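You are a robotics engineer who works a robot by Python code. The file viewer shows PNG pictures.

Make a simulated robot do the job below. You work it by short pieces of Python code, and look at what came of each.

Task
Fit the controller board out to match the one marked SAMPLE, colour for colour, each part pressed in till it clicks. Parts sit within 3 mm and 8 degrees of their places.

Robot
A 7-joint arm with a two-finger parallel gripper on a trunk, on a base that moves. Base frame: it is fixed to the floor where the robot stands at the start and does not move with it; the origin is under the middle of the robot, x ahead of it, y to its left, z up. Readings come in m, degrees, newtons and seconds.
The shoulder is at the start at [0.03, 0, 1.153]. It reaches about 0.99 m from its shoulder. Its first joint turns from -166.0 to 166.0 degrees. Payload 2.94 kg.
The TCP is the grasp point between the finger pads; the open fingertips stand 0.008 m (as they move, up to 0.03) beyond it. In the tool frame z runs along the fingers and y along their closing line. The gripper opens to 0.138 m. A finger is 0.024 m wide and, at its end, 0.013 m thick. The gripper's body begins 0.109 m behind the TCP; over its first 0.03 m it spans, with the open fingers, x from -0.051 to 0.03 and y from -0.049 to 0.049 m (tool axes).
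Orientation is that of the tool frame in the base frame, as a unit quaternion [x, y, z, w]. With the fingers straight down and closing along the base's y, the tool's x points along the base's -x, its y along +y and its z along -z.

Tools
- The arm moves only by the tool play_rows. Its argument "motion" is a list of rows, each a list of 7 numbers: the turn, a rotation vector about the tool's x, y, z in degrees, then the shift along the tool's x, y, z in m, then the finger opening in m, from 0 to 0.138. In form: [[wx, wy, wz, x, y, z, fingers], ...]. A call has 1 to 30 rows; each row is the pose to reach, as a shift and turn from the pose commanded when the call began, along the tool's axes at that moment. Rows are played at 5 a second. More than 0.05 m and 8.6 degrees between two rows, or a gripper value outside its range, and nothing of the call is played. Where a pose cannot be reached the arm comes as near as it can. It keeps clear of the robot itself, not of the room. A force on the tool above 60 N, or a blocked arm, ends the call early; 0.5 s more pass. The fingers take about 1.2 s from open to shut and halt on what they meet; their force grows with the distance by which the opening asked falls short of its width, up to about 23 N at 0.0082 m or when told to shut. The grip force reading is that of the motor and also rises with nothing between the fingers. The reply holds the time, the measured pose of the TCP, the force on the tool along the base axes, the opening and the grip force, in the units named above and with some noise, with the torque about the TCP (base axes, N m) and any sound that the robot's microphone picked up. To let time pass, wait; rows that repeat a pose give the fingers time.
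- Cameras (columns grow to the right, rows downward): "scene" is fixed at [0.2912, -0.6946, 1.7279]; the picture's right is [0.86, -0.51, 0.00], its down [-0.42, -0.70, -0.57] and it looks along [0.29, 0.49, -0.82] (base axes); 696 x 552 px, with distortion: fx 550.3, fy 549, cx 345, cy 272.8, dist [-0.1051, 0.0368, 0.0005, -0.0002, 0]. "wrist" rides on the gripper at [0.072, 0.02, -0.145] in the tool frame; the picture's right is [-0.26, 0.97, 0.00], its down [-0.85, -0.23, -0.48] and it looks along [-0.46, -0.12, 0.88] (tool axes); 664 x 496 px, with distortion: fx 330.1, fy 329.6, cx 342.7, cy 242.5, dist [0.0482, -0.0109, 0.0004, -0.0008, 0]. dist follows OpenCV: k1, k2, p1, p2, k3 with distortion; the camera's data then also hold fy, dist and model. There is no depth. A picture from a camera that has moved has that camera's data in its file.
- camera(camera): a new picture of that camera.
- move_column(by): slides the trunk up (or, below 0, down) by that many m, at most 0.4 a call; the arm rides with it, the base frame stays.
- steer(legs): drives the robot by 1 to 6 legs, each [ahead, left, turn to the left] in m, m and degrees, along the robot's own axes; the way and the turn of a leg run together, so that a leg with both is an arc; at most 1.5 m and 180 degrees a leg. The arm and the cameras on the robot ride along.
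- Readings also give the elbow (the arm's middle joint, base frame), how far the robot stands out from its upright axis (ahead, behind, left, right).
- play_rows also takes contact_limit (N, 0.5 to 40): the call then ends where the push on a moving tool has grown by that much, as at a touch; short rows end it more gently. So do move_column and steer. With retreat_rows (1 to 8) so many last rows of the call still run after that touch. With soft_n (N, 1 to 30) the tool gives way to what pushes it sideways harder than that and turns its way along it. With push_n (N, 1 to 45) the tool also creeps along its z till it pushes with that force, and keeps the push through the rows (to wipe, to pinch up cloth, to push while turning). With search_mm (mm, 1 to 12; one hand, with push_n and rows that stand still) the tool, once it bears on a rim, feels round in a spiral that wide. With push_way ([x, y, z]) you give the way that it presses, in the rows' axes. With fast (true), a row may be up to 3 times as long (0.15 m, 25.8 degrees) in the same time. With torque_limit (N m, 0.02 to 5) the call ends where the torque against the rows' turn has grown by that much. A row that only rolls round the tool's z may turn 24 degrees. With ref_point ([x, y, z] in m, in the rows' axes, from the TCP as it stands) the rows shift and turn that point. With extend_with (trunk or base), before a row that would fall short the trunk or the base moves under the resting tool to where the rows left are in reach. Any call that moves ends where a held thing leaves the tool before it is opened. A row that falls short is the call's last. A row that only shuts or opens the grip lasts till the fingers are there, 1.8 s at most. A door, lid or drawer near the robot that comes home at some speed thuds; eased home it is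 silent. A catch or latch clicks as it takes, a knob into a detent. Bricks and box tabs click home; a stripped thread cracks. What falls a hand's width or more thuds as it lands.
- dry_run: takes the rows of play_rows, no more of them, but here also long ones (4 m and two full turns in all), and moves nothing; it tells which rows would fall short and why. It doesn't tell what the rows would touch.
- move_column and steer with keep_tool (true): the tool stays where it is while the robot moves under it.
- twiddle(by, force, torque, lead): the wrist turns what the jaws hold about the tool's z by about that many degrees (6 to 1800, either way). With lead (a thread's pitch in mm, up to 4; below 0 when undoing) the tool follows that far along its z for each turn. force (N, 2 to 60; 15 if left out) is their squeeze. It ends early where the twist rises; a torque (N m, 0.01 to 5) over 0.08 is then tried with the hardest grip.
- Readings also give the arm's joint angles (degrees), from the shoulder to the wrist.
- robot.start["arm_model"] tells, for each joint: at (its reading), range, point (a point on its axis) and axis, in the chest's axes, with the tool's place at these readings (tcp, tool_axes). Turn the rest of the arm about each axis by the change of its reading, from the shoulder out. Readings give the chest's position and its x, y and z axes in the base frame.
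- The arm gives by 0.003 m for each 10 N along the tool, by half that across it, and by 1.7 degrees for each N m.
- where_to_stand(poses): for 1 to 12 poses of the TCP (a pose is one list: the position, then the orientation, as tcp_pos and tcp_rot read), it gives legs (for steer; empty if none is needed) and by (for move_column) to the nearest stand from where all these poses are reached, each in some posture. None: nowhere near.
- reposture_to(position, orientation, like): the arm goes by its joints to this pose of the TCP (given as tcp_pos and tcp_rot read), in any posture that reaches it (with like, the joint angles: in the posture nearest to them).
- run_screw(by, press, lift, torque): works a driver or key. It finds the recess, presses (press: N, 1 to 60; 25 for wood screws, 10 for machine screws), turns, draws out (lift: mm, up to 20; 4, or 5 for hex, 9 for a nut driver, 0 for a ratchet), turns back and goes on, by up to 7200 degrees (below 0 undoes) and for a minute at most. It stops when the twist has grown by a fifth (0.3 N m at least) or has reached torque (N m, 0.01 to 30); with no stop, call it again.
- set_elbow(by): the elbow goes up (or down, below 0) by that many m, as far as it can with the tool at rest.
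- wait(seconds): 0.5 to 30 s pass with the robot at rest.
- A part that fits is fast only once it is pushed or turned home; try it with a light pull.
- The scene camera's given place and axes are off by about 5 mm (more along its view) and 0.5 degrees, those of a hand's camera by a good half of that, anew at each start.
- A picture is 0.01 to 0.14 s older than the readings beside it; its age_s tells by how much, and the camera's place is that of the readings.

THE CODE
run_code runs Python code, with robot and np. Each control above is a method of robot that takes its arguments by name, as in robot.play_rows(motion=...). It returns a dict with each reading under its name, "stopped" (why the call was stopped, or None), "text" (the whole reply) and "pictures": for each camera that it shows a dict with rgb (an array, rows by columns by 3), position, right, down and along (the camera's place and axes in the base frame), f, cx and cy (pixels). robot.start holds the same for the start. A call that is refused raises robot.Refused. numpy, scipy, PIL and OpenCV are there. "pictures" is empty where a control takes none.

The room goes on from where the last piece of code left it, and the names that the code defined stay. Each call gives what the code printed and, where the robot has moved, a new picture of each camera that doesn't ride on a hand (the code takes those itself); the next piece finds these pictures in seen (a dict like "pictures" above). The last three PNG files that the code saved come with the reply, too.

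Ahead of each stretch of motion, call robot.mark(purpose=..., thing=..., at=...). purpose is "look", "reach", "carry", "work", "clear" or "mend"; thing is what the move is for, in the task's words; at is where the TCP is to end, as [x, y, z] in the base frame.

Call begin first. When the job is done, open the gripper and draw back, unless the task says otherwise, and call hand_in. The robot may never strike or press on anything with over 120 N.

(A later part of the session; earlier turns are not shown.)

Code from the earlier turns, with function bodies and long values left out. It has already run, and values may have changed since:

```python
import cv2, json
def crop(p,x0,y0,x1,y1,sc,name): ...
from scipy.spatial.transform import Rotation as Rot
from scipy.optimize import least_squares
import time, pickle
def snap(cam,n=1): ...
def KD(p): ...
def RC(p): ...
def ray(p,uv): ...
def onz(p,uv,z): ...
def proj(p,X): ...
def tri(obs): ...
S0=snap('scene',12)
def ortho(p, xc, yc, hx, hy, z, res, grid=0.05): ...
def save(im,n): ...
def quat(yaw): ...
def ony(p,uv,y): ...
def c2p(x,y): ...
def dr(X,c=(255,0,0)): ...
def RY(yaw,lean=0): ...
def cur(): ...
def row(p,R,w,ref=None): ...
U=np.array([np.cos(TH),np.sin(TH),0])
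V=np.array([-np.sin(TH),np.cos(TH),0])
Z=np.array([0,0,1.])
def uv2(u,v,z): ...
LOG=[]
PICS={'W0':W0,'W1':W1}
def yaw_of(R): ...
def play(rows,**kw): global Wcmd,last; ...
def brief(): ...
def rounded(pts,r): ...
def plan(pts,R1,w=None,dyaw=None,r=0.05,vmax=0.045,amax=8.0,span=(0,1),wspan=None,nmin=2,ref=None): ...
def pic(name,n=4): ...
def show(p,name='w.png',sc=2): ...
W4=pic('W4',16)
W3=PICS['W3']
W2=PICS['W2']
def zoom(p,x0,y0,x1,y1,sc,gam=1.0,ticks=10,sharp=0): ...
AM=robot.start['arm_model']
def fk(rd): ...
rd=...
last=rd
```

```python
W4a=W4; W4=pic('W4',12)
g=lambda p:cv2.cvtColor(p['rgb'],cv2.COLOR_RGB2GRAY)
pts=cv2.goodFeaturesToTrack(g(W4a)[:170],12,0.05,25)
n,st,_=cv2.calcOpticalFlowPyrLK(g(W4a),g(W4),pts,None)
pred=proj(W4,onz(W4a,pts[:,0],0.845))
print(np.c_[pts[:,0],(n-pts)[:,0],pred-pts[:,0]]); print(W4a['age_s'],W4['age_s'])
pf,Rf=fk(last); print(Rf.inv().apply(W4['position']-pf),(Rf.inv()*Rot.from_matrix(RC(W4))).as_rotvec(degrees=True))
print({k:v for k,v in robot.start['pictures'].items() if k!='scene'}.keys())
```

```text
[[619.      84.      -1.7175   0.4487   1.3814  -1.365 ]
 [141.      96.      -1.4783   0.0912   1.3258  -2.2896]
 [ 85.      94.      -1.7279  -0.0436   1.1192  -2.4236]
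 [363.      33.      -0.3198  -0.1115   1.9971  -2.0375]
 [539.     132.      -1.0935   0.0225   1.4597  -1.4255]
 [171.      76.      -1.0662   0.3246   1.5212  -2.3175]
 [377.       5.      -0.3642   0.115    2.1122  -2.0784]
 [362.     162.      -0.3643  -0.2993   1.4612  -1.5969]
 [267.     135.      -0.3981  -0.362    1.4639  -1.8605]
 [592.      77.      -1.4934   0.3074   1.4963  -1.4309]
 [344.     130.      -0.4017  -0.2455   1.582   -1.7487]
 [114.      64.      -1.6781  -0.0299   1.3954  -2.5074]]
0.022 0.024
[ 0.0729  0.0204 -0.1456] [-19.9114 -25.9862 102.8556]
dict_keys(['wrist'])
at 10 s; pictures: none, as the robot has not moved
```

```python
PICS['S0']=S0
def tiles(items,half=12,sc=10,cols=6,gam=0.8):
    T=[]
    for p,uv,lab in items:
        x,y=uv; c=zoom(p,x-half,y-half,x+half+.001,y+half+.001,sc,gam,ticks=0); m=half*sc
        cv2.drawMarker(c,(m,m),(255,0,0),cv2.MARKER_CROSS,10,1); cv2.putText(c,lab,(2,12),0,.4,(255,255,0),1); T.append(c)
    while len(T)%cols: T.append(np.zeros_like(T[0]))
    return np.vstack([np.hstack(T[i:i+cols]) for i in range(0,len(T),cols)])
f8=lambda x,y:(235+x/8-.44,180+y/8-.44); f9=lambda x,y:(225+x/9-.44,85+y/9-.44); f2=lambda x,y:(x/2-.25,y/2-.25); f35=lambda x,y:(150+x/3.5-.36,20+y/3.5-.36)
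OBS={'sNR':{'S0':f8(232,1052),'W3':f35(76,217),'W4':f2(106,731)},
'sFR':{'S0':f8(996,893),'W3':f35(396,905),'W2':f2(1173,238),'W4':f2(382,859)},
'sFL':{'S0':f8(745,84),'W4':f2(644,628)},
'sNL':{'S0':f8(76,205),'W4':f2(341,419)},
'cNR':{'S0':f8(210,1086),'W3':f35(36,190),'W4':f2(93,730)},
'cFR':{'S0':f8(1032,912),'W3':f35(386,926),'W2':f2(1153,256),'W4':f2(385,868)},
'cFL':{'S0':f8(765,65),'W4':f2(661,625)},
'cNL':{'S0':f8(50,191),'W4':f2(339,397)},
'tNR':{'S0':f9(228,913),'W4':(220.7,181.6)},
'tFR':{'S0':f9(958,786),'W4':(368.5,294.7),'W3':f2(1218,445)},
'tFL':{'S0':f9(746,122),'W4':(622.8,82.3)},
'buz':{'S0':(372,378.7),'W2':(391.6,145.4),'W3':f2(172,595)},
'led':{'S0':(270+403/4-.37,190+111/4-.37),'W3':(440.9,299.6),'W4':f2(620,784)},
'dwh':{'S0':(411.7,291.5),'W3':(269.9,352.2)},
'drd':{'S0':(499.3,369.2),'W2':(395.3,319.8),'W3':(159.6,432.6)},
'dpu':{'S0':(380.8,454.4),'W2':(259.2,159.2)},
'twh':{'S0':(462.5,410.2),'W2':(336,274)},
}
save(tiles([(PICS[v],uv,k+' '+v) for k,o in OBS.items() for v,uv in o.items()],half=8,sc=10,cols=8),'a.png')
for k,o in OBS.items(): print(k,tri([(PICS[v],uv) for v,uv in o.items()]))
```

```text
sNR (array([ 0.4387, -0.1574,  0.8318]), [array([ 3.42, -0.54]), array([-3.44, -6.84]), array([-1.46, -0.78])])
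sFR (array([ 0.618 , -0.2104,  0.8362]), [array([ 3.03, -2.18]), array([-0.96, -3.58]), array([-1.94, -2.65]), array([-1.01,  0.7 ])])
sFL (array([0.6966, 0.0532, 0.8351]), [array([ 1.89, -1.17]), array([-3.53, -2.65])])
sNL (array([0.5178, 0.107 , 0.8326]), [array([ 2.24, -0.16]), array([-4.81, -3.3 ])])
cNR (array([ 0.4304, -0.162 ,  0.8299]), [array([ 3.43, -0.56]), array([-3.68, -6.38]), array([-1.61, -1.07])])
cFR (array([ 0.6225, -0.2191,  0.8354]), [array([ 2.87, -2.08]), array([-1.89, -3.24]), array([-0.98, -2.31]), array([-0.59,  0.09])])
cFL (array([0.7052, 0.0579, 0.8336]), [array([ 1.7 , -1.09]), array([-3.23, -2.43])])
cNL (array([0.5142, 0.1167, 0.831 ]), [array([ 2.24, -0.12]), array([-4.89, -3.42])])
tNR (array([0.5532, 0.1535, 0.8325]), [array([ 2.08, -0.24]), array([-4.45, -3.48])])
tFR (array([0.7332, 0.0978, 0.8378]), [array([ 2.75, -2.03]), array([-2.89, -0.12]), array([-1.26, -5.9 ])])
tFL (array([0.8107, 0.3603, 0.8405]), [array([ 1.27, -1.6 ]), array([-7.79, -1.97])])
buz (array([ 0.5402, -0.3779,  0.8368]), [array([ 2.67, -2.29]), array([-2.26, -1.62]), array([-1.69, -3.14])])
led (array([ 0.7338, -0.0663,  0.8415]), [array([ 2.41, -1.89]), array([-1.04, -4.41]), array([-2.2 ,  0.05])])
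dwh (array([ 0.6997, -0.2652,  0.8418]), [array([ 1.53, -1.82]), array([-2.35, -3.3 ])])
drd (array([ 0.7411, -0.4802,  0.8407]), [array([ 1.81, -2.24]), array([-0.95, -1.42]), array([-1.53, -1.65])])
dpu (array([ 0.4794, -0.4989,  0.8325]), [array([ 2.03, -0.76]), array([-1.43, -3.33])])
twh (array([ 0.6368, -0.5073,  0.8414]), [array([ 1.42, -1.77]), array([-2.15, -2.32])])
at 10 s; pictures: a.png
```

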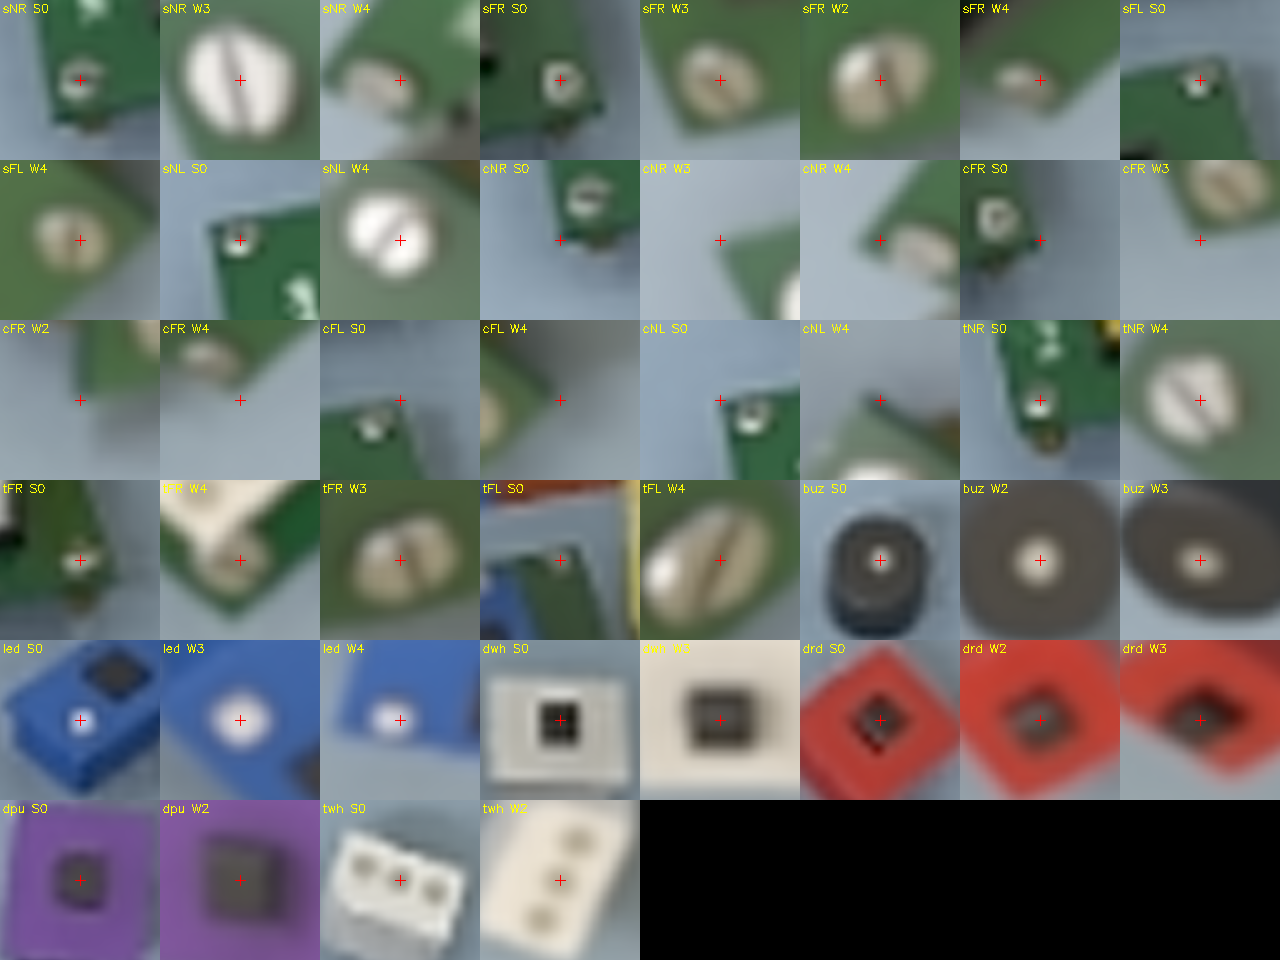

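```python
def adj(k,v,dx,dy): OBS[k][v]=(OBS[k][v][0]+dx,OBS[k][v][1]+dy)
adj('sNR','W4',-2,0.4);adj('sFR','W4',-1.5,0.2);adj('sFL','W4',-0.9,0.1);adj('sNL','W4',-1,-0.6);adj('cNR','W3',-0.2,0.3);adj('cNR','W4',-2.5,0.3)
adj('cFR','W3',-0.9,0);adj('cFR','W2',-0.6,-0.1);adj('cFR','W4',-0.3,-0.6);adj('cFL','W4',-0.4,-0.4);adj('cNL','W4',-1.3,-0.5);adj('tNR','W4',-0.9,-0.1);adj('tFR','W4',-0.6,0);adj('tFL','W4',-1.4,0.3);adj('tFR','W3',0.4,0);adj('led','W4',-0.8,-0.1);adj('cFL','S0',0.5,0);adj('cNR','S0',-0.2,-0.5);adj('cFR','S0',0.2,0)
for k in ('dwh','drd','dpu'): pass
def corr(p,d):
    q=dict(p); M=RC(p); q['position']=p['position']+M@np.array(d[:3]); M2=M@Rot.from_rotvec(d[3:]).as_matrix()
    q['right'],q['down'],q['along']=M2.T; return q
views=['S0','W2','W3','W4']; keys=list(OBS)
X0=np.array([tri([(PICS[v],uv) for v,uv in OBS[k].items()])[0] for k in keys])
def unpack(x):
    he=x[:6]; C={}
    for i,v in enumerate(views):
        d=x[6+6*i:12+6*i]; C[v]=corr(PICS[v],d) if v[0]=='S' else corr(corr(PICS[v],he),d)
    return he,C,x[6+6*len(views):].reshape(-1,3)
def res(x):
    he,C,X=unpack(x); r=[he[:3]/.003,he[3:]/np.radians(.3)]
    for i,v in enumerate(views):
        d=x[6+6*i:12+6*i]; r+= [d[:3]/.006,d[3:]/np.radians(.5)] if v[0]=='S' else [d[:3]/.001,d[3:]/np.radians(.12)]
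    for k,Xi in zip(keys,X):
        for v,uv in OBS[k].items(): r.append((proj(C[v],Xi)-uv)/(0.5 if k[0] in 'cd' else 0.25))
    zs=np.array([Xi[2] for k,Xi in zip(keys,X) if k[1] in 'NF' and k[0] in 'st']); r.append((zs-zs.mean())/.0002)
    zs=np.array([Xi[2] for k,Xi in zip(keys,X) if k[0]=='c']); r.append((zs-zs.mean())/.0003)
    return np.concatenate(r)
sol=least_squares(res,np.r_[np.zeros(6+6*len(views)),X0.ravel()],x_scale=.001)
he,C,X=unpack(sol.x); sd=np.sqrt(np.diag(np.linalg.inv(sol.jac.T@sol.jac)))
print(sol.cost,len(sol.fun)-len(sol.x)); print('he',he,sd[:6]); print(sol.x[6:30].reshape(-1,6))
for k,Xi in zip(keys,X): print(k,Xi,np.array([Xi@U,Xi@V]),[np.round(proj(C[v],Xi)-uv,1) for v,uv in OBS[k].items()])
print(sd[30:33])
PX=dict(zip(keys,X))
for a,b in [('sNR','sFR'),('sNL','sFL'),('sNR','sNL'),('sFR','sFL'),('cNR','cFR'),('cNL','cFL'),('cNR','cNL'),('cFR','cFL'),('tNR','tFR'),('tFR','tFL')]:
    d=PX[b]-PX[a]; print(a,b,np.linalg.norm(d),np.degrees(np.arctan2(d[1],d[0])))
```

```text
10.987639197228821 48
he [ 0.0019 -0.0009 -0.0016  0.001  -0.003  -0.0041] [0.0022 0.0025 0.0026 0.0027 0.0022 0.0025]
[[ 0.0025 -0.0021  0.0058  0.0041  0.0036  0.0027]
 [-0.0003  0.0006  0.     -0.0006  0.0001 -0.0005]
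 [ 0.0002 -0.0013 -0.0002  0.0012 -0.0008  0.0006]
 [ 0.0003  0.0006  0.     -0.0005  0.0002 -0.0008]]
sNR [ 0.4417 -0.1544  0.8376] [ 0.4676 -0.0185] [array([ 0.1, -0.1]), array([-0. , -0.1]), array([0. , 0.1])]
sFR [ 0.6191 -0.2092  0.8377] [ 0.6532 -0.019 ] [array([0.1, 0.1]), array([ 0. , -0.1]), array([-0.1, -0.1]), array([0.2, 0.1])]
sFL [0.7013 0.0537 0.8377] [0.6549 0.2564] [array([ 0.2, -0. ]), array([-0.1, -0.1])]
sNL [0.5233 0.1087 0.8377] [0.4687 0.2569] [array([ 0.1, -0. ]), array([-0., -0.])]
cNR [ 0.4335 -0.1587  0.836 ] [ 0.4609 -0.0251] [array([0.2, 0.2]), array([-0. , -0.1]), array([ 0.1, -0. ])]
cFR [ 0.6238 -0.2183  0.8359] [ 0.6603 -0.0264] [array([-0.1,  0.6]), array([-0. , -0.1]), array([0.4, 0.4]), array([-0.3, -0.2])]
cFL [0.7101 0.0588 0.8359] [0.6619 0.2639] [array([-0.5, -0. ]), array([0.1, 0.3])]
cNL [0.5196 0.1181 0.836 ] [0.4623 0.2649] [array([0. , 0.2]), array([ 0., -0.])]
tNR [0.5583 0.1545 0.8377] [0.4888 0.311 ] [array([-0.1,  0. ]), array([0., 0.])]
tFR [0.7366 0.0999 0.8377] [0.6752 0.3109] [array([ 0.2, -0.3]), array([-0.1, -0.1]), array([-0.1,  0. ])]
tFL [0.8185 0.3638 0.8377] [0.6764 0.5873] [array([-0.2,  0.2]), array([0.1, 0.1])]
buz [ 0.5415 -0.376   0.8394] [ 0.6278 -0.2012] [array([-0.2, -0. ]), array([-0.1,  0.1]), array([0., 0.])]
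led [ 0.737  -0.0651  0.8415] [0.7238 0.1533] [array([0.1, 0.1]), array([0.1, 0.1]), array([-0.1, -0.1])]
dwh [ 0.7035 -0.2639  0.8417] [ 0.7499 -0.0467] [array([-0.1,  0.2]), array([0.1, 0.1])]
drd [ 0.7431 -0.4788  0.8414] [ 0.8506 -0.2406] [array([0., 0.]), array([-0. , -0.1]), array([0. , 0.1])]
dpu [ 0.4816 -0.4962  0.8426] [ 0.6057 -0.3337] [array([-0.1,  0. ]), array([0. , 0.1])]
twh [ 0.6397 -0.5054  0.8437] [ 0.7595 -0.2963] [array([ 0., -0.]), array([-0., -0.])]
[0.0025 0.0023 0.0031]
sNR sFR 0.18567018471429922 -17.139760989109078
sNL sFL 0.18621413141148754 -17.17520132928627
sNR sNL 0.2754818336175417 72.76375082490469
sFR sFL 0.2753680979871543 72.65053312917368
cNR cFR 0.19940527989374449 -17.380366913722835
cNL cFL 0.19958763512686392 -17.27749763350473
cNR cNL 0.28992039640000794 72.72453426064291
cFR cFL 0.2902784616616988 72.68847523914464
tNR tFR 0.18640459430295525 -17.039833872704126
tFR tFL 0.2763484544378203 72.7482771119149
at 10 s; pictures: none, as the robot has not moved
```

```python
BP={'sNR':(-.093,-.138),'sFR':(.093,-.138),'sFL':(.093,.138),'sNL':(-.093,.138),'cNR':(-.1,-.145),'cFR':(.1,-.145),'cFL':(.1,.145),'cNL':(-.1,.145)}
def res2(x):
    r=[res(x[:-6])]; he,C,X=unpack(x[:-6])
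    for k,Xi in zip(keys,X):
        if k in BP: b=x[-6:-3]; q=BP[k]
        elif k in ('tNR','tFR','tFL'): b=x[-3:]; q=BP['s'+k[1:]]
        else: continue
        c,s=np.cos(b[2]),np.sin(b[2]); r.append((Xi[:2]-b[:2]-np.array([c*q[0]-s*q[1],s*q[0]+c*q[1]]))/.00005)
    return np.concatenate(r)
sol2=least_squares(res2,np.r_[sol.x,.571,-.05,-.3,.688,.259,-.3],x_scale=.001)
he,C,X=unpack(sol2.x[:-6]); print(sol2.cost,he,sol2.x[-6:],np.degrees(sol2.x[[-4,-1]]),X[:,2])
BO=np.r_[sol2.x[-6:-4],X[4,2]]; BY=np.degrees(sol2.x[-4]); SO=np.r_[sol2.x[-3:-1],X[4,2]]; SY=np.degrees(sol2.x[-1])
HE=he.copy(); CAM=dict(C)
def Rz(a): return Rot.from_euler('z',a,degrees=True).as_matrix()
def b2w(a,b,z=0,O=None,Y=None): return (BO if O is None else O)+Rz(BY if Y is None else Y)@np.array([a,b,z])/1000
def w2b(X): return (np.array(X)-BO)@Rz(BY)*1000
def orthoL(p,O,Y,ha,hb,z,res,grid=10,gam=.7,raw=False):
    A,B=np.meshgrid(np.arange(ha,-ha-1e-6,-res),np.arange(hb,-hb-1e-6,-res),indexing='ij')
    Xw=O+np.c_[A.ravel(),B.ravel(),np.full(A.size,z)]/1000@Rz(Y).T
    uv=projf(p,Xw).reshape(A.shape+(2,)).astype(np.float32)
    im=cv2.remap(p['rgbf'],uv[...,0],uv[...,1],cv2.INTER_CUBIC)
    if raw: return im
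    im=(255*(np.clip(im,0,255)/255)**gam).astype(np.uint8)
    if grid:
        for a in range(-int(ha//grid)*grid,int(ha)+1,grid):
            r=int(round((ha-a)/res)); cv2.line(im,(0,r),(8,r),(255,255,0),1); cv2.putText(im,str(a),(9,r+4),0,.33,(255,255,0),1)
        for b in range(-int(hb//grid)*grid,int(hb)+1,grid):
            c=int(round((hb-b)/res)); cv2.line(im,(c,0),(c,8),(255,255,0),1); cv2.putText(im,str(b),(c-12,18),0,.33,(255,255,0),1)
    return im
def projf(p,X):
    c=(np.asarray(X,float)-p['position'])@RC(p); x=c[...,0]/c[...,2]; y=c[...,1]/c[...,2]; k1,k2,p1,p2,k3=p['dist']; r2=x*x+y*y; r2c=np.minimum(r2,3); f=1+k1*r2c+k2*r2c*r2c
    return np.stack([p['f']*(x*f+2*p1*x*y+p2*(r2+2*x*x))+p['cx'],p['fy']*(y*f+p1*(r2+2*y*y)+2*p2*x*y)+p['cy']],-1)
save(orthoL(CAM['W3'],BO,BY,105,150,6,0.2),'a.png'); save(orthoL(CAM['W4'],SO,SY,105,150,20,0.2),'b.png')
```

```text
17.166494744963753 [ 0.002  -0.0016 -0.0017 -0.0009 -0.0036 -0.0041] [ 0.5714 -0.0502 -0.3016  0.6882  0.2593 -0.3003] [-17.2831 -17.2031] [0.8377 0.8378 0.8378 0.8378 0.8357 0.8357 0.8356 0.8356 0.8378 0.8378 0.8378 0.8397 0.8416 0.8419 0.8421 0.8426 0.844 ]
at 10 s; pictures: a.png, b.png
```

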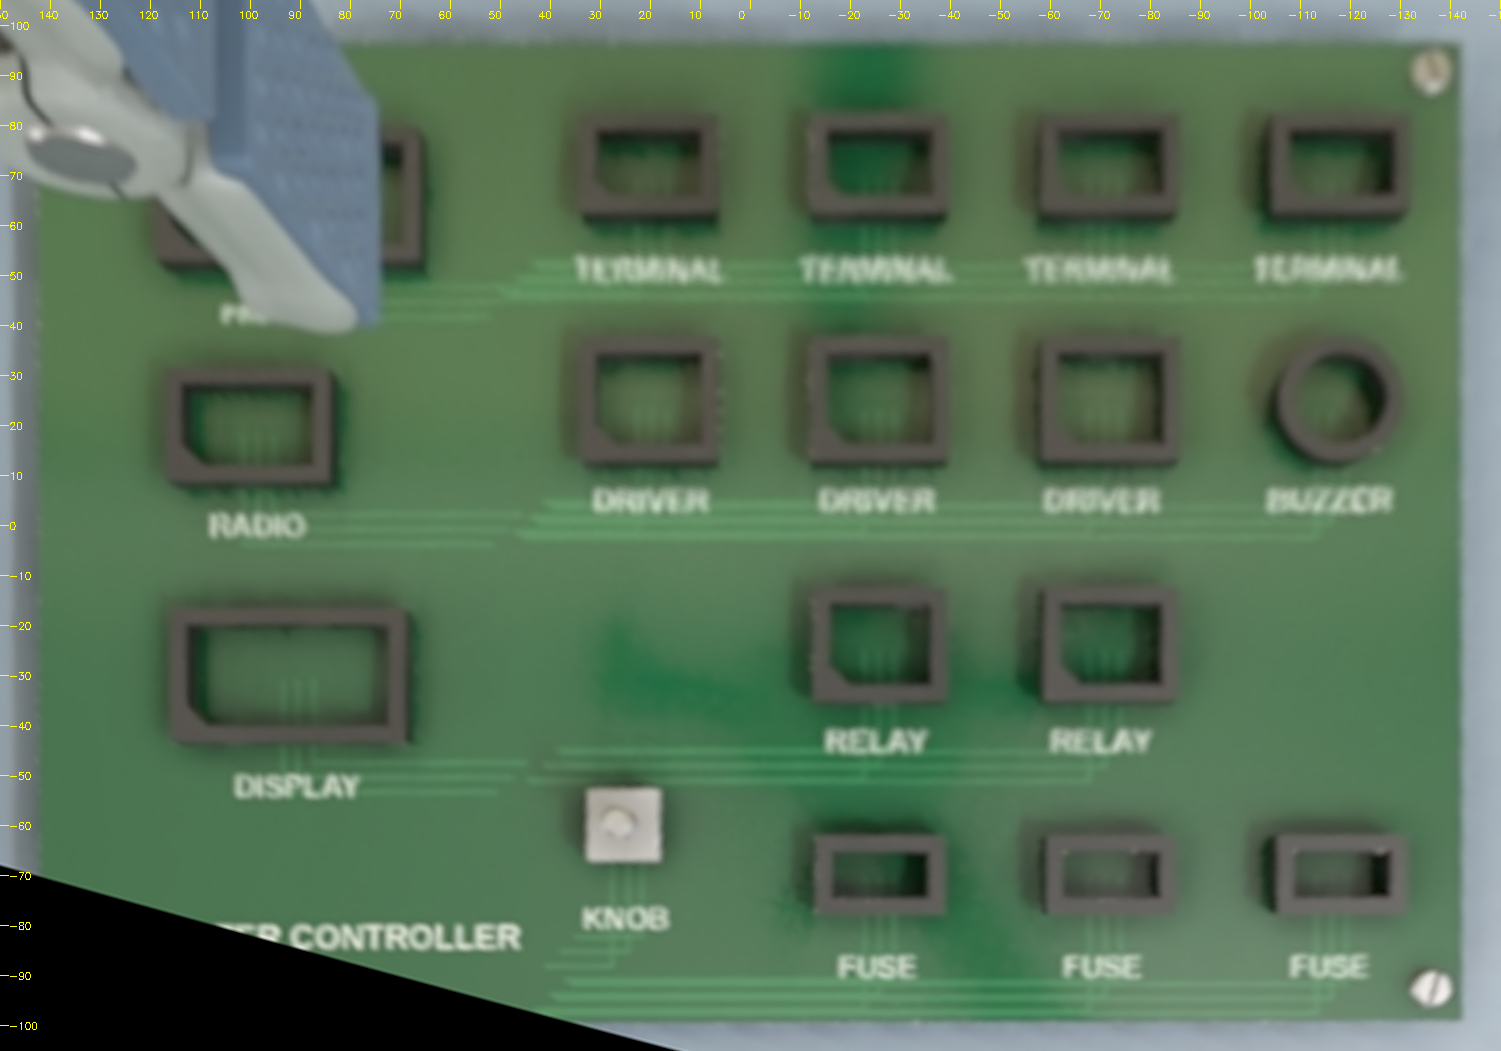

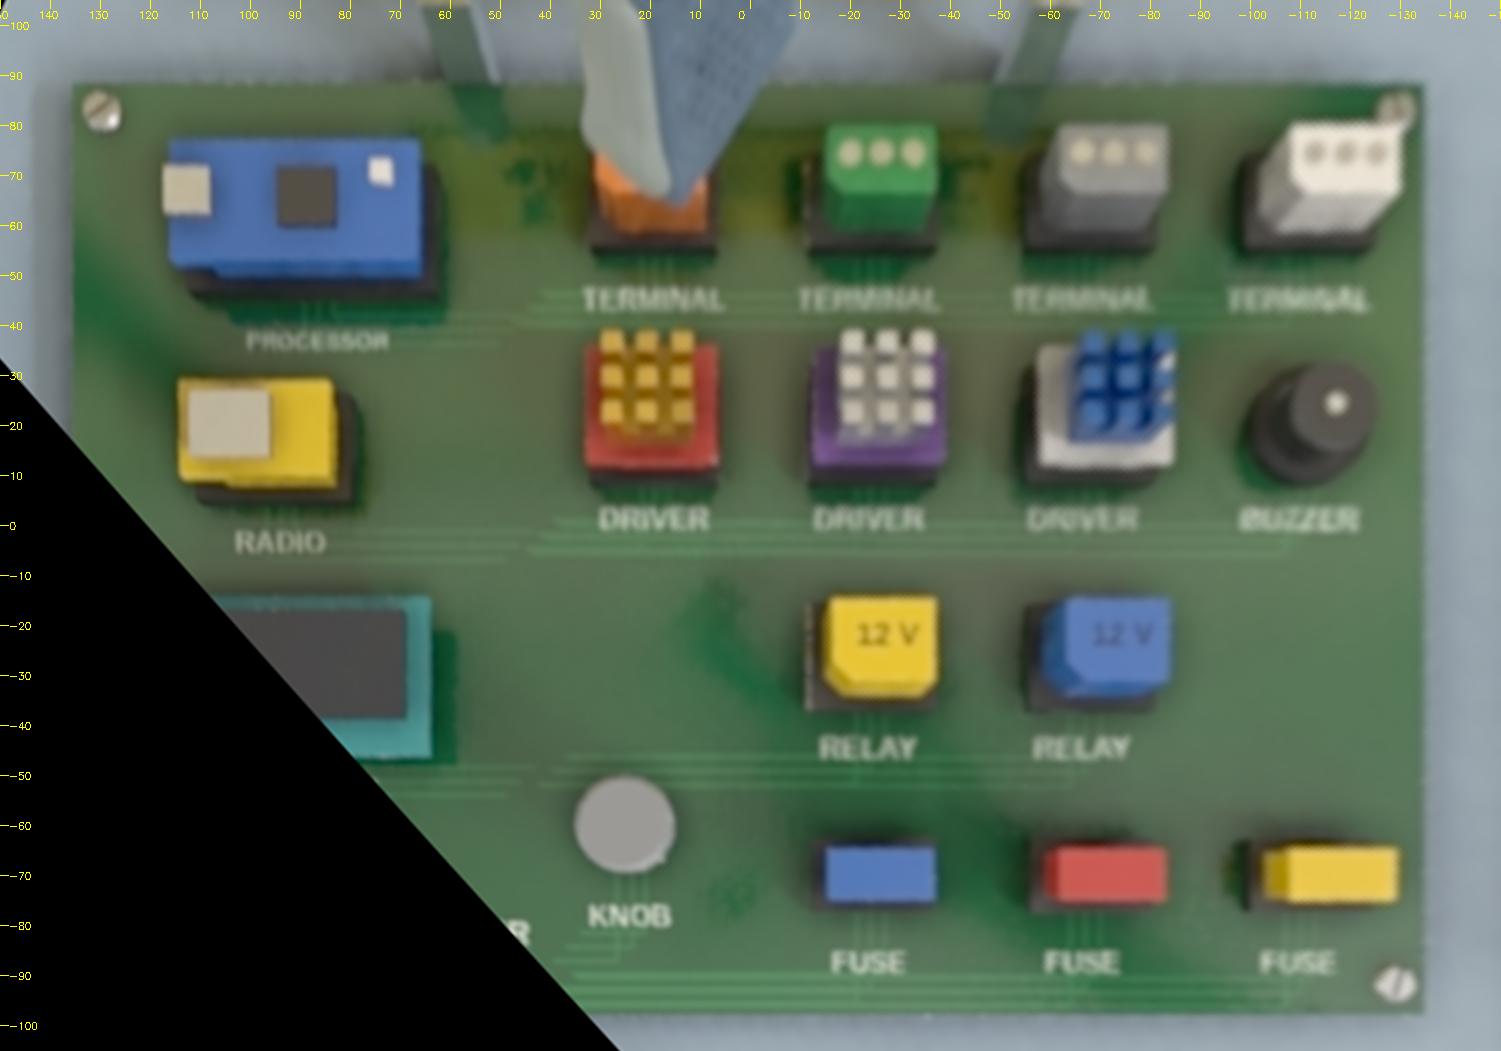

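```python
def rect(la,lb,ch=0,oa=0,ob=0):
    a,b=la/2,lb/2
    Pp=[(a,-b),(a,b)]+([(-a+ch,b),(-a,b-ch)] if ch else [(-a,b)])+[(-a,-b)]
    return np.array(Pp)+[oa,ob]
def circ(d,oa=0,ob=0,n=20):
    t=np.arange(n)*2*np.pi/n; return np.c_[np.cos(t),np.sin(t)]*d/2*1.008+[oa,ob]
def prism(Pp,z0,z1,lab,grp=1,inward=False,top=True):
    F=[]; n=len(Pp)
    if z1>z0:
        for i in range(n):
            p,q=Pp[i],Pp[(i+1)%n]; nr=np.array([q[1]-p[1],p[0]-q[0],0.])*(-1 if inward else 1)
            F.append((np.array([[*p,z0],[*q,z0],[*q,z1],[*p,z1]]),nr,'%s_%d'%(lab,i//grp)))
    if top: F.append((np.c_[Pp,np.full(n,z1)],Z,lab+'_t'))
    return F
def faces(kind,d,camL):
    if kind=='sock':
        O=rect(d['la']+2*d['wall'],d['lb']+2*d['wall']); I=rect(d['la'],d['lb'],d['ch']); h=d['h']
        return [(np.c_[I,np.zeros(len(I))],Z,'floor')]+prism(I,0,h,'in',inward=True,top=False)+prism(O,0,h,'out',top=False)+[([np.c_[O,np.full(4,h)],np.c_[I,np.full(len(I),h)]],Z,'top')]
    if kind=='rsock':
        O=circ(d['d']+2*d['wall']); I=circ(d['d']); h=d['h']
        return [(np.c_[I,np.zeros(len(I))],Z,'floor')]+prism(I,0,h,'in',4,inward=True,top=False)+prism(O,0,h,'out',4,top=False)+[([np.c_[O,np.full(len(O),h)],np.c_[I,np.full(len(I),h)]],Z,'top')]
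    if kind=='pot': return prism(rect(d['la'],d['la']),0,d['h'],'b')+prism(circ(d['d']),d['h'],d['h2'],'s',4)
    if kind in('fuse','relay'): return prism(rect(d['la'],d['lb'],d.get('ch',0)),0,d['h'],'b')
    if kind=='term':
        F=prism(rect(d['la'],d['lb'],d['ch']),0,d['h'],'b')
        for k in(-1,0,1): F+=prism(circ(d['sd'],d['sa'],k*d['sb'],12),d['h']+.3,d['h']+.3,'s')
        return F
    if kind=='knob': return prism(circ(d['d']),0,d['h'],'b',2)
    if kind=='buzz': return prism(circ(d['d']),0,d['h'],'b',2)+prism(circ(d['sd'],n=12),d['h']+.2,d['h']+.2,'s')
    if kind=='sink':
        F=prism(rect(d['la'],d['la']),0,d['h0'],'b'); s=(d['la']-d['pw'])/2
        for a,b in sorted([(i*s,j*s) for i in(-1,0,1) for j in(-1,0,1)],key=lambda q:-np.hypot(q[0]-camL[0],q[1]-camL[1])):
            F+=prism(rect(d['pw'],d['pw'],0,a,b),d['h0'],d['h'],'p')
        return F
    F=prism(rect(d['la'],d['lb'],d['ch']),0,d['h']-d['pt'],'b')+prism(rect(d['pa'],d['pb']),d['h']-d['pt'],d['h'],'p')
    F+=prism(rect(d['ca'],d['cb'],0,d['oa'],d['ob']),d['h'],d['h']+d['cz'],'c')
    if kind=='nano': F+=prism(rect(d['ua'],d['ub'],0,0,d['uo']),d['h'],d['h']+d['uz'],'u')+prism(rect(d['es'],d['es'],0,d['ea'],d['eb']),d['h'],d['h']+1.2,'e')
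    return F
class Obj:
    def __init__(s,kind,dims,pos,yaw,R=None): s.kind=kind; s.d=dims; s.pos=np.array(pos,float); s.yaw=yaw; s.R=np.eye(3) if R is None else R; s.tx=0.; s.ty=0.
    def M(s): return s.R@Rz(s.yaw)@Rot.from_rotvec([s.tx,s.ty,0],degrees=True).as_matrix()
def render(cam,objs,roi,ss=6,sig=.8,labs=None):
    x0,y0,x1,y1=roi; H,W=y1-y0,x1-x0; L=np.zeros((H*ss,W*ss),np.uint8); labs={} if labs is None else labs
    for oi,o in enumerate(objs):
        M=o.M(); camL=(cam['position']-o.pos)@M*1000; FF=[]
        for Pp,nr,lab in faces(o.kind,o.d,camL):
            Ps=Pp if isinstance(Pp,list) else [Pp]
            if nr@(camL-Ps[0][0])>0: FF.append((Ps,lab))
        uv=projf(cam,o.pos+np.vstack([q for Ps,_ in FF for q in Ps])@M.T/1000)
        uv=np.round((((uv-[x0,y0])+.5)*ss-.5)*16).astype(np.int32); k=0
        for Ps,lab in FF:
            pl=[]
            for q in Ps: pl.append(uv[k:k+len(q)]); k+=len(q)
            cv2.fillPoly(L,pl,labs.setdefault((oi,lab),len(labs)+1),8,4)
    n=len(labs)+1; idx=(np.arange(H*ss)//ss)[:,None]*W+(np.arange(W*ss)//ss)[None]
    cov=(np.bincount((idx*n+L).ravel(),minlength=H*W*n).reshape(H,W,n)/ss/ss).astype(np.float32)
    return cv2.GaussianBlur(cov,(0,0),sig).reshape(H,W,n),L
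class View:
    def __init__(s,cam,objs,excl=None,sig=None,band=3.0,pad=7,incl=None):
        s.cam=cam; s.objs=objs; s.sig=sig or (.45 if cam['f']>500 else .8); s.excl=excl; s.band=band; s.pad=pad; s.incl=incl; s.setup()
    def setup(s):
        uv=np.vstack([projf(s.cam,o.pos+np.vstack([np.vstack(f[0]) for f in faces(o.kind,o.d,Z)])@o.M().T/1000) for o in s.objs]); Hh,Ww=s.cam['rgb'].shape[:2]
        s.roi=x0,y0,x1,y1=(max(0,int(uv[:,0].min())-s.pad),max(0,int(uv[:,1].min())-s.pad),min(Ww,int(uv[:,0].max())+s.pad+1),min(Hh,int(uv[:,1].max())+s.pad+1))
        s.im=s.cam['rgbf'][y0:y1,x0:x1]; cov,L=render(s.cam,s.objs,s.roi,sig=.3)
        m=cv2.distanceTransform((cov.max(2)>.9).astype(np.uint8),cv2.DIST_L2,3)<=s.band
        if s.excl is not None: m&=~s.excl[y0:y1,x0:x1]
        s.m=m; yy,xx=np.nonzero(m); g=9.
        gx=np.arange(0,x1-x0+g,g); gy=np.arange(0,y1-y0+g,g)
        B=(np.maximum(0,1-abs(xx[:,None]-gx)/g)[:,None,:]*np.maximum(0,1-abs(yy[:,None]-gy)/g)[:,:,None]).reshape(len(xx),-1)
        s.B=B[:,(B*cov[m][:,:1]).sum(0)>.05]; s.y=s.im[m].astype(float); s.w=np.ones(len(xx))
    def res(s,full=False):
        cov,L=render(s.cam,s.objs,s.roi,sig=s.sig); c=cov[s.m].astype(float); n=c.shape[1]
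        A=np.c_[c[:,:1],1-c[:,:1],c[:,1:],s.B*c[:,:1]]; Aw=A*s.w[:,None]; lam=np.r_[1e-6,1e-6,np.full(n-1,.03),np.full(s.B.shape[1],.3)]
        co=np.linalg.solve(Aw.T@Aw+np.diag(lam),Aw.T@(s.y*s.w[:,None])); r=A@co-s.y
        if full: return r,L
        return (r*s.w[:,None]).ravel()
    def reweight(s):
        r,_=s.res(True); e=np.sqrt((r**2).mean(1)); k=max(6,2.5*np.median(e)); s.w=1/np.sqrt(1+(e/k)**2)**.5
    def rms(s): return float(np.sqrt((s.res(True)[0]**2).mean()))
    def pic(s,size=300,lines=True):
        x0,y0,x1,y1=s.roi; _,L=render(s.cam,s.objs,s.roi,ss=10)
        im=cv2.resize(s.im,None,fx=10,fy=10,interpolation=cv2.INTER_CUBIC); im=(255*(np.clip(im,0,255)/255)**.75).astype(np.uint8)
        k=size/max(im.shape[:2]); im=cv2.resize(im,None,fx=k,fy=k,interpolation=cv2.INTER_AREA); L=cv2.resize(L,im.shape[1::-1],interpolation=cv2.INTER_NEAREST_EXACT)
        if lines:
            e=np.zeros(L.shape,bool); e[1:]|=L[1:]!=L[:-1]; e[:,1:]|=L[:,1:]!=L[:,:-1]; im[e]=(im[e]*.35+np.array([255,0,255])*.65).astype(np.uint8)
        out=np.zeros((size,size,3),np.uint8); out[:min(size,im.shape[0]),:min(size,im.shape[1])]=im[:size,:size]; return out
def getp(t,k):
    if isinstance(t,dict): return t[k]
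    return t.pos['xyz'.index(k)]*1000 if k in('x','y','z') else getattr(t,k)
def setp(t,k,v):
    if isinstance(t,list):
        for q in t: setp(q,k,v)
    elif isinstance(t,dict): t[k]=float(v)
    elif k in('x','y','z'): t.pos['xyz'.index(k)]=v/1000
    else: setattr(t,k,float(v))
def fit(vs,pars,it=8,hook=None,prior=None,maxstep=1.0):
    x=np.array([getp(t[0] if isinstance(t,list) else t,k) for t,k in pars],float); xi=x.copy(); sc=np.array([4. if k in('yaw','tx','ty') else 1. for t,k in pars])
    pw=np.array([1/(prior or {}).get(k,5.*q) for (t,k),q in zip(pars,sc)])
    def put(x):
        for (t,k),v in zip(pars,x): setp(t,k,v)
        if hook: hook()
    def F(x): put(x); return np.concatenate([v.res() for v in vs])/25
    for i in range(it):
        put(x)
        for v in vs: v.setup(); v.reweight()
        r=F(x); J=np.array([(F(x+e*.12*sc)-F(x-e*.12*sc))/(.24*sc@e) for e in np.eye(len(x))]).T
        Hh=J.T@J+np.diag(pw**2); dx=-np.linalg.solve(Hh,J.T@r+pw**2*(x-xi)); m=np.max(abs(dx)/sc)
        if m>maxstep: dx*=maxstep/m
        cs=[(np.sum(F(x+a*dx)**2)+np.sum((pw*(x+a*dx-xi))**2),a) for a in(.5,1,2,3.5)]; a=min(cs)[1]; x=x+a*dx
        if m*a<.015: break
    put(x)
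    for v in vs: v.setup()
    return x,np.sqrt(np.diag(np.linalg.inv(Hh)))
def sheet(ims,cols,name):
    ims=list(ims)
    while len(ims)%cols: ims.append(np.zeros_like(ims[0]))
    save(np.vstack([np.hstack(ims[i:i+cols]) for i in range(0,len(ims),cols)]),name)
SD={'term':dict(la=13.5,lb=20.5,ch=3.5,wall=3,h=6),'drv':dict(la=18.5,lb=20.5,ch=4,wall=3,h=6),'relay':dict(la=16.5,lb=20.5,ch=4,wall=3,h=6),'fuse':dict(la=10.5,lb=20.5,ch=0,wall=3,h=6),
 'wifi':dict(la=17,lb=26.5,ch=4,wall=3,h=6),'disp':dict(la=20.5,lb=40.5,ch=4,wall=3,h=6),'nano':dict(la=21,lb=46.5,ch=4,wall=3,h=6),'buzz':dict(d=17.5,wall=3,h=6),'knob':dict(la=15,h=6,d=6,h2=16)}
SP={'t_or':(72,20),'t_gn':(72,-26),'t_gy':(72,-72),'t_wh':(72,-118),'d_rd':(25,20),'d_pu':(25,-26),'d_wh':(25,-72),'buzz':(25,-118),'r_ye':(-24,-26),'r_bl':(-24,-72),'f_bl':(-70,-26),'f_rd':(-70,-72),'f_ye':(-70,-118),'wifi':(20,100),'disp':(-30,92),'knob':(-60,25),'nano':(66,92)}
TY=lambda k:{'t_':'term','d_':'drv','r_':'relay','f_':'fuse','h_':'sink'}.get(k[:2],k)
SK={k:Obj({'buzz':'rsock','knob':'pot'}.get(k,'sock'),SD[TY(k)],b2w(*q),BY) for k,q in SP.items()}
t=time.time(); ims=[]
for ty in SD:
    if ty=='nano': continue
    ks=[k for k in SP if TY(k)==ty]; vs=[View(CAM['W3'],[SK[k]]) for k in ks]
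    pars=[(SK[k],c) for k in ks for c in 'xy']+[(SD[ty],c) for c in SD[ty] if SD[ty][c] and c!='h' and c!='h2']
    fit(vs,pars,5); print(ty,{a:round(b,2) for a,b in SD[ty].items()},[(k,np.round(w2b(SK[k].pos)[:2],2)) for k in ks],[round(v.rms(),1) for v in vs]); ims+=[v.pic() for v in vs]
print(time.time()-t); sheet(ims,4,'a.png')
```

```text
term {'la': 12.97, 'lb': 20.78, 'ch': 3.34, 'wall': 3.41, 'h': 6} [('t_or', array([72.38, 20.19])), ('t_gn', array([ 72.62, -25.54])), ('t_gy', array([ 72.55, -71.86])), ('t_wh', array([  72.6 , -117.98]))] [4.0, 3.3, 4.1, 4.0]
drv {'la': 18.27, 'lb': 21.19, 'ch': 3.89, 'wall': 3.1, 'h': 6} [('d_rd', array([25.16, 20.24])), ('d_pu', array([ 25.25, -25.73])), ('d_wh', array([ 25.28, -71.8 ]))] [3.4, 3.6, 3.6]
relay {'la': 16.52, 'lb': 20.08, 'ch': 4.3, 'wall': 3.15, 'h': 6} [('r_ye', array([-23.87, -25.83])), ('r_bl', array([-23.77, -71.99]))] [3.4, 4.0]
fuse {'la': 9.18, 'lb': 19.13, 'ch': 0, 'wall': 3.28, 'h': 6} [('f_bl', array([-69.92, -25.85])), ('f_rd', array([-69.91, -72.03])), ('f_ye', array([ -69.85, -118.16]))] [4.4, 3.2, 4.9]
wifi {'la': 16.49, 'lb': 26.49, 'ch': 5.04, 'wall': 3.1, 'h': 6} [('wifi', array([ 20.15, 100.45]))] [3.4]
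disp {'la': 20.65, 'lb': 40.49, 'ch': 4.56, 'wall': 3.01, 'h': 6} [('disp', array([-29.98,  92.31]))] [3.5]
buzz {'d': 17.29, 'wall': 4.05, 'h': 6} [('buzz', array([  25.63, -118.17]))] [4.3]
knob {'la': 14.73, 'h': 6, 'd': 5.3, 'h2': 16} [('knob', array([-60.14,  25.18]))] [8.7]
2.9517831802368164
at 10 s; pictures: a.png
```

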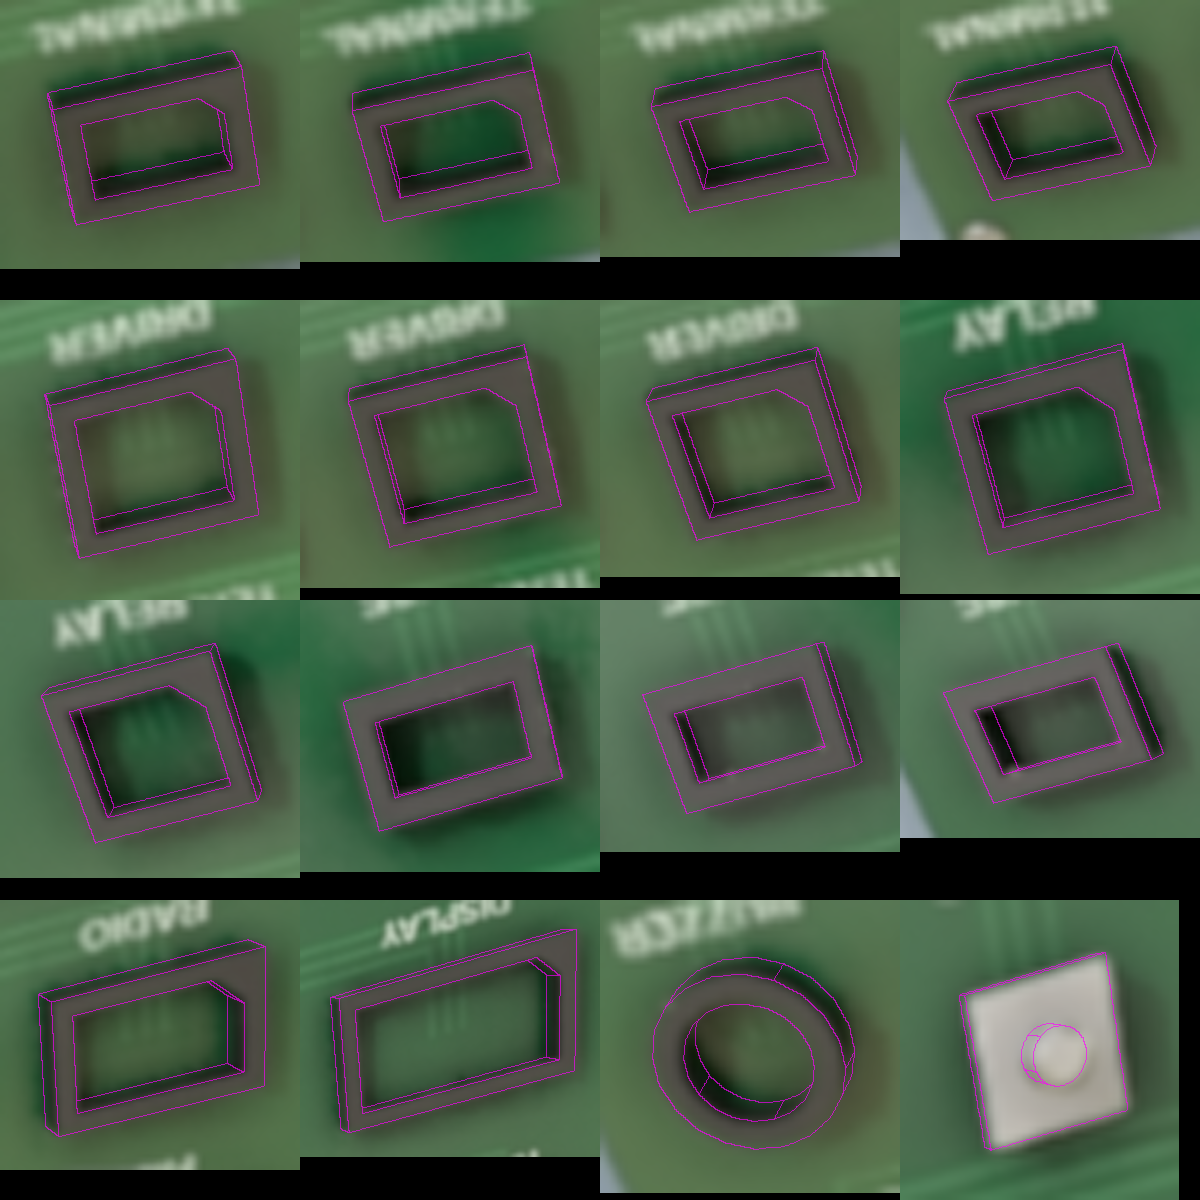

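```python
for k,q in SP.items(): SK[k].pos=b2w(*q)
for ty in SD:
    if ty!='knob': SD[ty]['h']=7
SD['knob']['h2']=20
class CamP(dict):
    # pose change about a pivot: shift in mm, turn scaled so that 1 unit = 0.01 rad
    def __init__(s,cam,piv):
        super().__init__(cx=0,cy=0,cz=0,rx=0,ry=0,rz=0); s.cam=cam; s.p0=cam['position'].copy(); s.M0=RC(cam); s.piv=np.array(piv)
    def apply(s):
        R=Rot.from_rotvec([s['rx']*.01,s['ry']*.01,s['rz']*.01]).as_matrix()
        s.cam['position']=s.piv+R@(s.p0-s.piv)+np.array([s['cx'],s['cy'],2*s['cz']])/1000
        s.cam['right'],s.cam['down'],s.cam['along']=(R@s.M0).T
    def pars(s): return [(s,k) for k in s]
cps={v:CamP(CAM[v],BO) for v in('W3','S0')}
vs=[View(CAM['W3'],[SK[k]]) for k in SP if k!='nano']+[View(CAM['S0'],[SK[k]]) for k in SP]+[View(CAM['W4'],[SK[k]]) for k in('nano','wifi','t_or','t_gn','t_gy','t_wh')]
pars=cps['W3'].pars()+cps['S0'].pars()[:2]+[([SD[t] for t in SD if t!='knob'],'h')]+[(SD['nano'],c) for c in('la','lb')]+[(SK['nano'],c) for c in 'xy']+[(SD['knob'],c) for c in SD['knob']]
t=time.time()
x,sd=fit(vs,pars,6,hook=lambda:[c.apply() for c in cps.values()],prior=dict(rx=.2,ry=.2))
print(time.time()-t); print([(k,round(a,2),round(b,2)) for (_,k),a,b in zip(pars,x,sd)]); print(w2b(SK['nano'].pos))
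sheet([v.pic(200) for v in vs],7,'a.png')
```

```text
11.441345930099487
[('cx', np.float64(-0.07), np.float64(0.02)), ('cy', np.float64(-0.18), np.float64(0.02)), ('cz', np.float64(0.11), np.float64(0.04)), ('rx', np.float64(0.19), np.float64(0.06)), ('ry', np.float64(0.3), np.float64(0.07)), ('rz', np.float64(-0.15), np.float64(0.03)), ('cx', np.float64(-0.17), np.float64(0.05)), ('cy', np.float64(-0.35), np.float64(0.05)), ('h', np.float64(7.07), np.float64(0.05)), ('la', np.float64(20.08), np.float64(0.14)), ('lb', np.float64(46.13), np.float64(0.13)), ('x', np.float64(662.09), np.float64(0.11)), ('y', np.float64(18.7), np.float64(0.1)), ('la', np.float64(14.55), np.float64(0.06)), ('h', np.float64(7.48), np.float64(0.12)), ('d', np.float64(5.53), np.float64(0.16)), ('h2', np.float64(20.17), np.float64(0.26))]
[66.1803 92.7028  0.    ]
at 10 s; pictures: a.png
```

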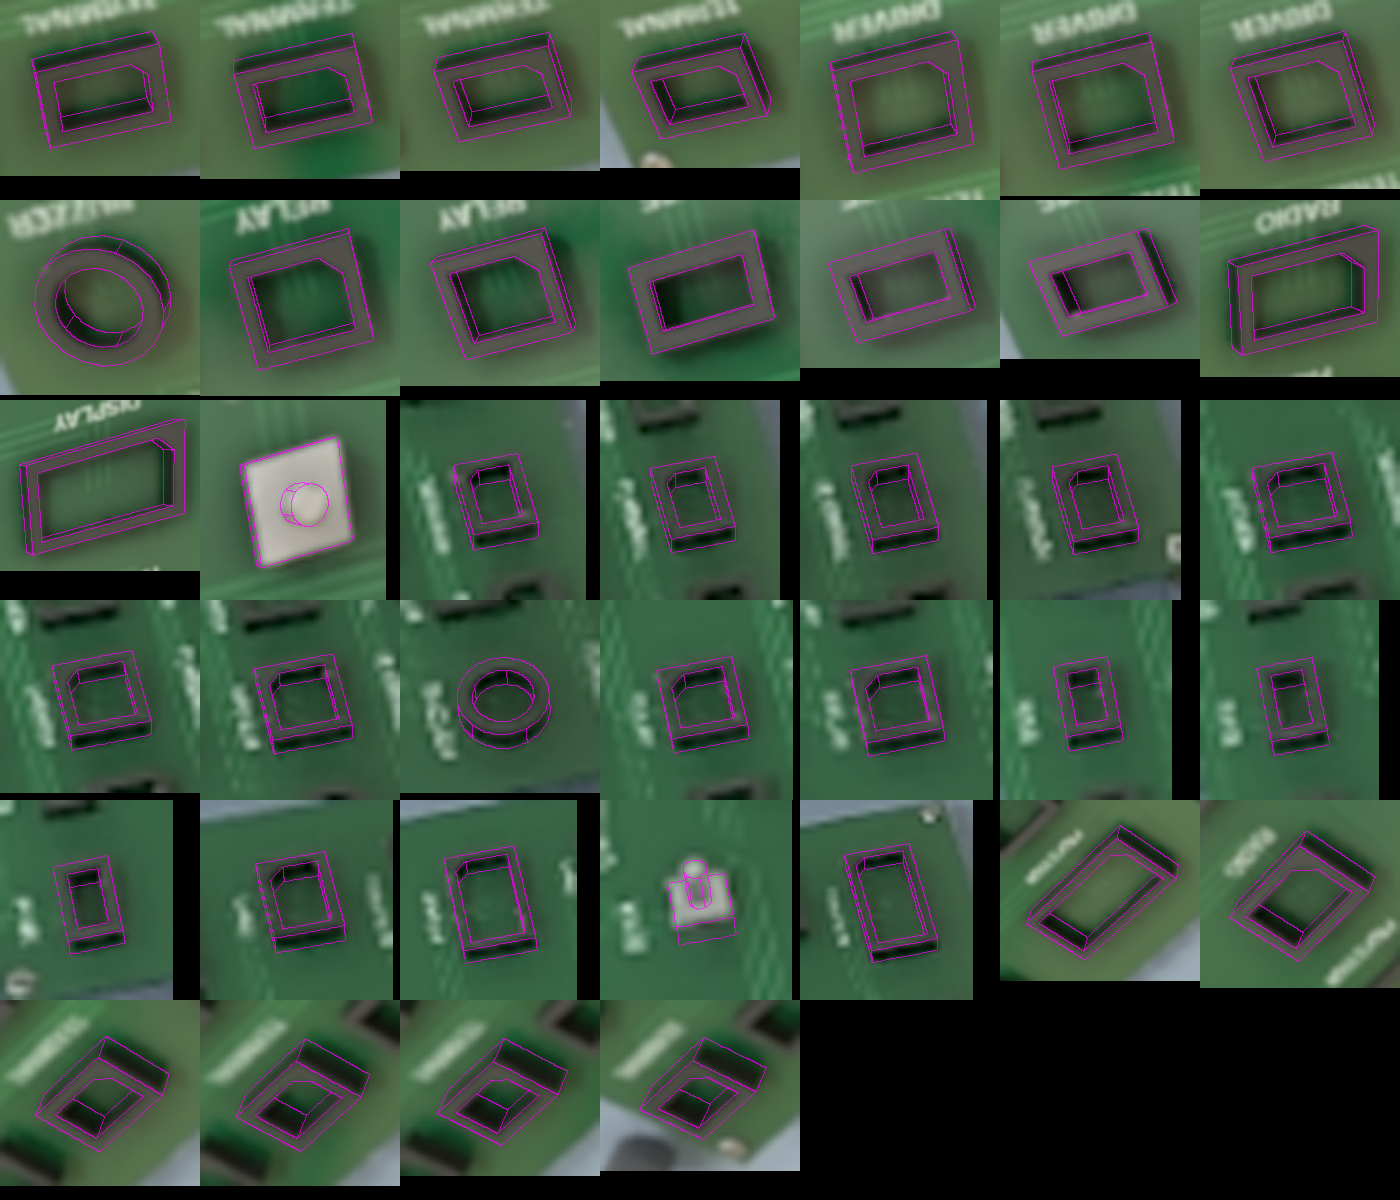

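```python
OPEN=np.zeros((496,664),np.uint8)
for pl in ([(402,495),(442,570),(380,655),(378,680),(292,812),(268,820),(305,920),(870,826),(890,855),(1034,835),(1032,780),(1115,635),(1025,520),(948,450),(940,362),(1005,350),(1050,392),(1140,388),(1145,445),(1215,490),(1328,485),(1328,992),(160,992),(110,840),(64,790),(130,725),(185,712),(250,640),(232,610),(300,565),(350,510)],):
    cv2.fillPoly(OPEN,[(np.array(pl)/2).astype(np.int32)],1)
OPEN=cv2.dilate(OPEN,np.ones((5,5)))>0
PD={'fuse':dict(la=9,lb=19,h=26),'relay':dict(la=16,lb=20,ch=4.5,h=25),'term':dict(la=12.5,lb=20,ch=3.5,h=24,sd=4,sa=1.5,sb=6),'knob':dict(d=18,h=20),'buzz':dict(d=17,h=20,sd=4),
'sink':dict(la=17,h0=8,h=20,pw=4),'drv':dict(la=18,lb=20,ch=4,h=18,pt=1.6,pa=23,pb=26,ca=8,cb=8,oa=0,ob=0,cz=4),
'wifi':dict(la=16,lb=26,ch=4.5,h=20,pt=1.6,pa=20,pb=30,ca=14,cb=16,oa=0,ob=4,cz=2),'disp':dict(la=20,lb=40,ch=4.5,h=20,pt=1.6,pa=32,pb=56,ca=22,cb=46,oa=3,ob=0,cz=2),
'nano':dict(la=20,lb=46,ch=4.5,h=20,pt=1.6,pa=25,pb=50,ca=11,cb=11,oa=0,ob=-2,cz=1.2,ua=9,ub=9,uo=21,uz=3,es=4,ea=6,eb=-17)}
SM={k:Obj(TY(k),PD[TY(k)],b2w(*q,8 if k=='knob' else 0,SO,SY),SY) for k,q in SP.items()}
SS={k:Obj(SK[k].kind,SK[k].d,b2w(*q,0,SO,SY),SY) for k,q in SP.items()}
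ON={'h_go':'d_rd','h_si':'d_pu','h_bl':'d_wh'}
for h,d in ON.items(): SM[h]=Obj('sink',PD['sink'],b2w(*SP[d],18,SO,SY),SY)
def sobjs(k): return [SS[k],SM[k]]+[SM[h] for h,d in ON.items() if d==k]
sheet([View(CAM['W4'],sobjs(k),OPEN).pic(230) for k in SP]+[View(CAM['S0'],sobjs(k)).pic(230) for k in SP],6,'a.png')
```

```text
at 10 s; pictures: a.png
```

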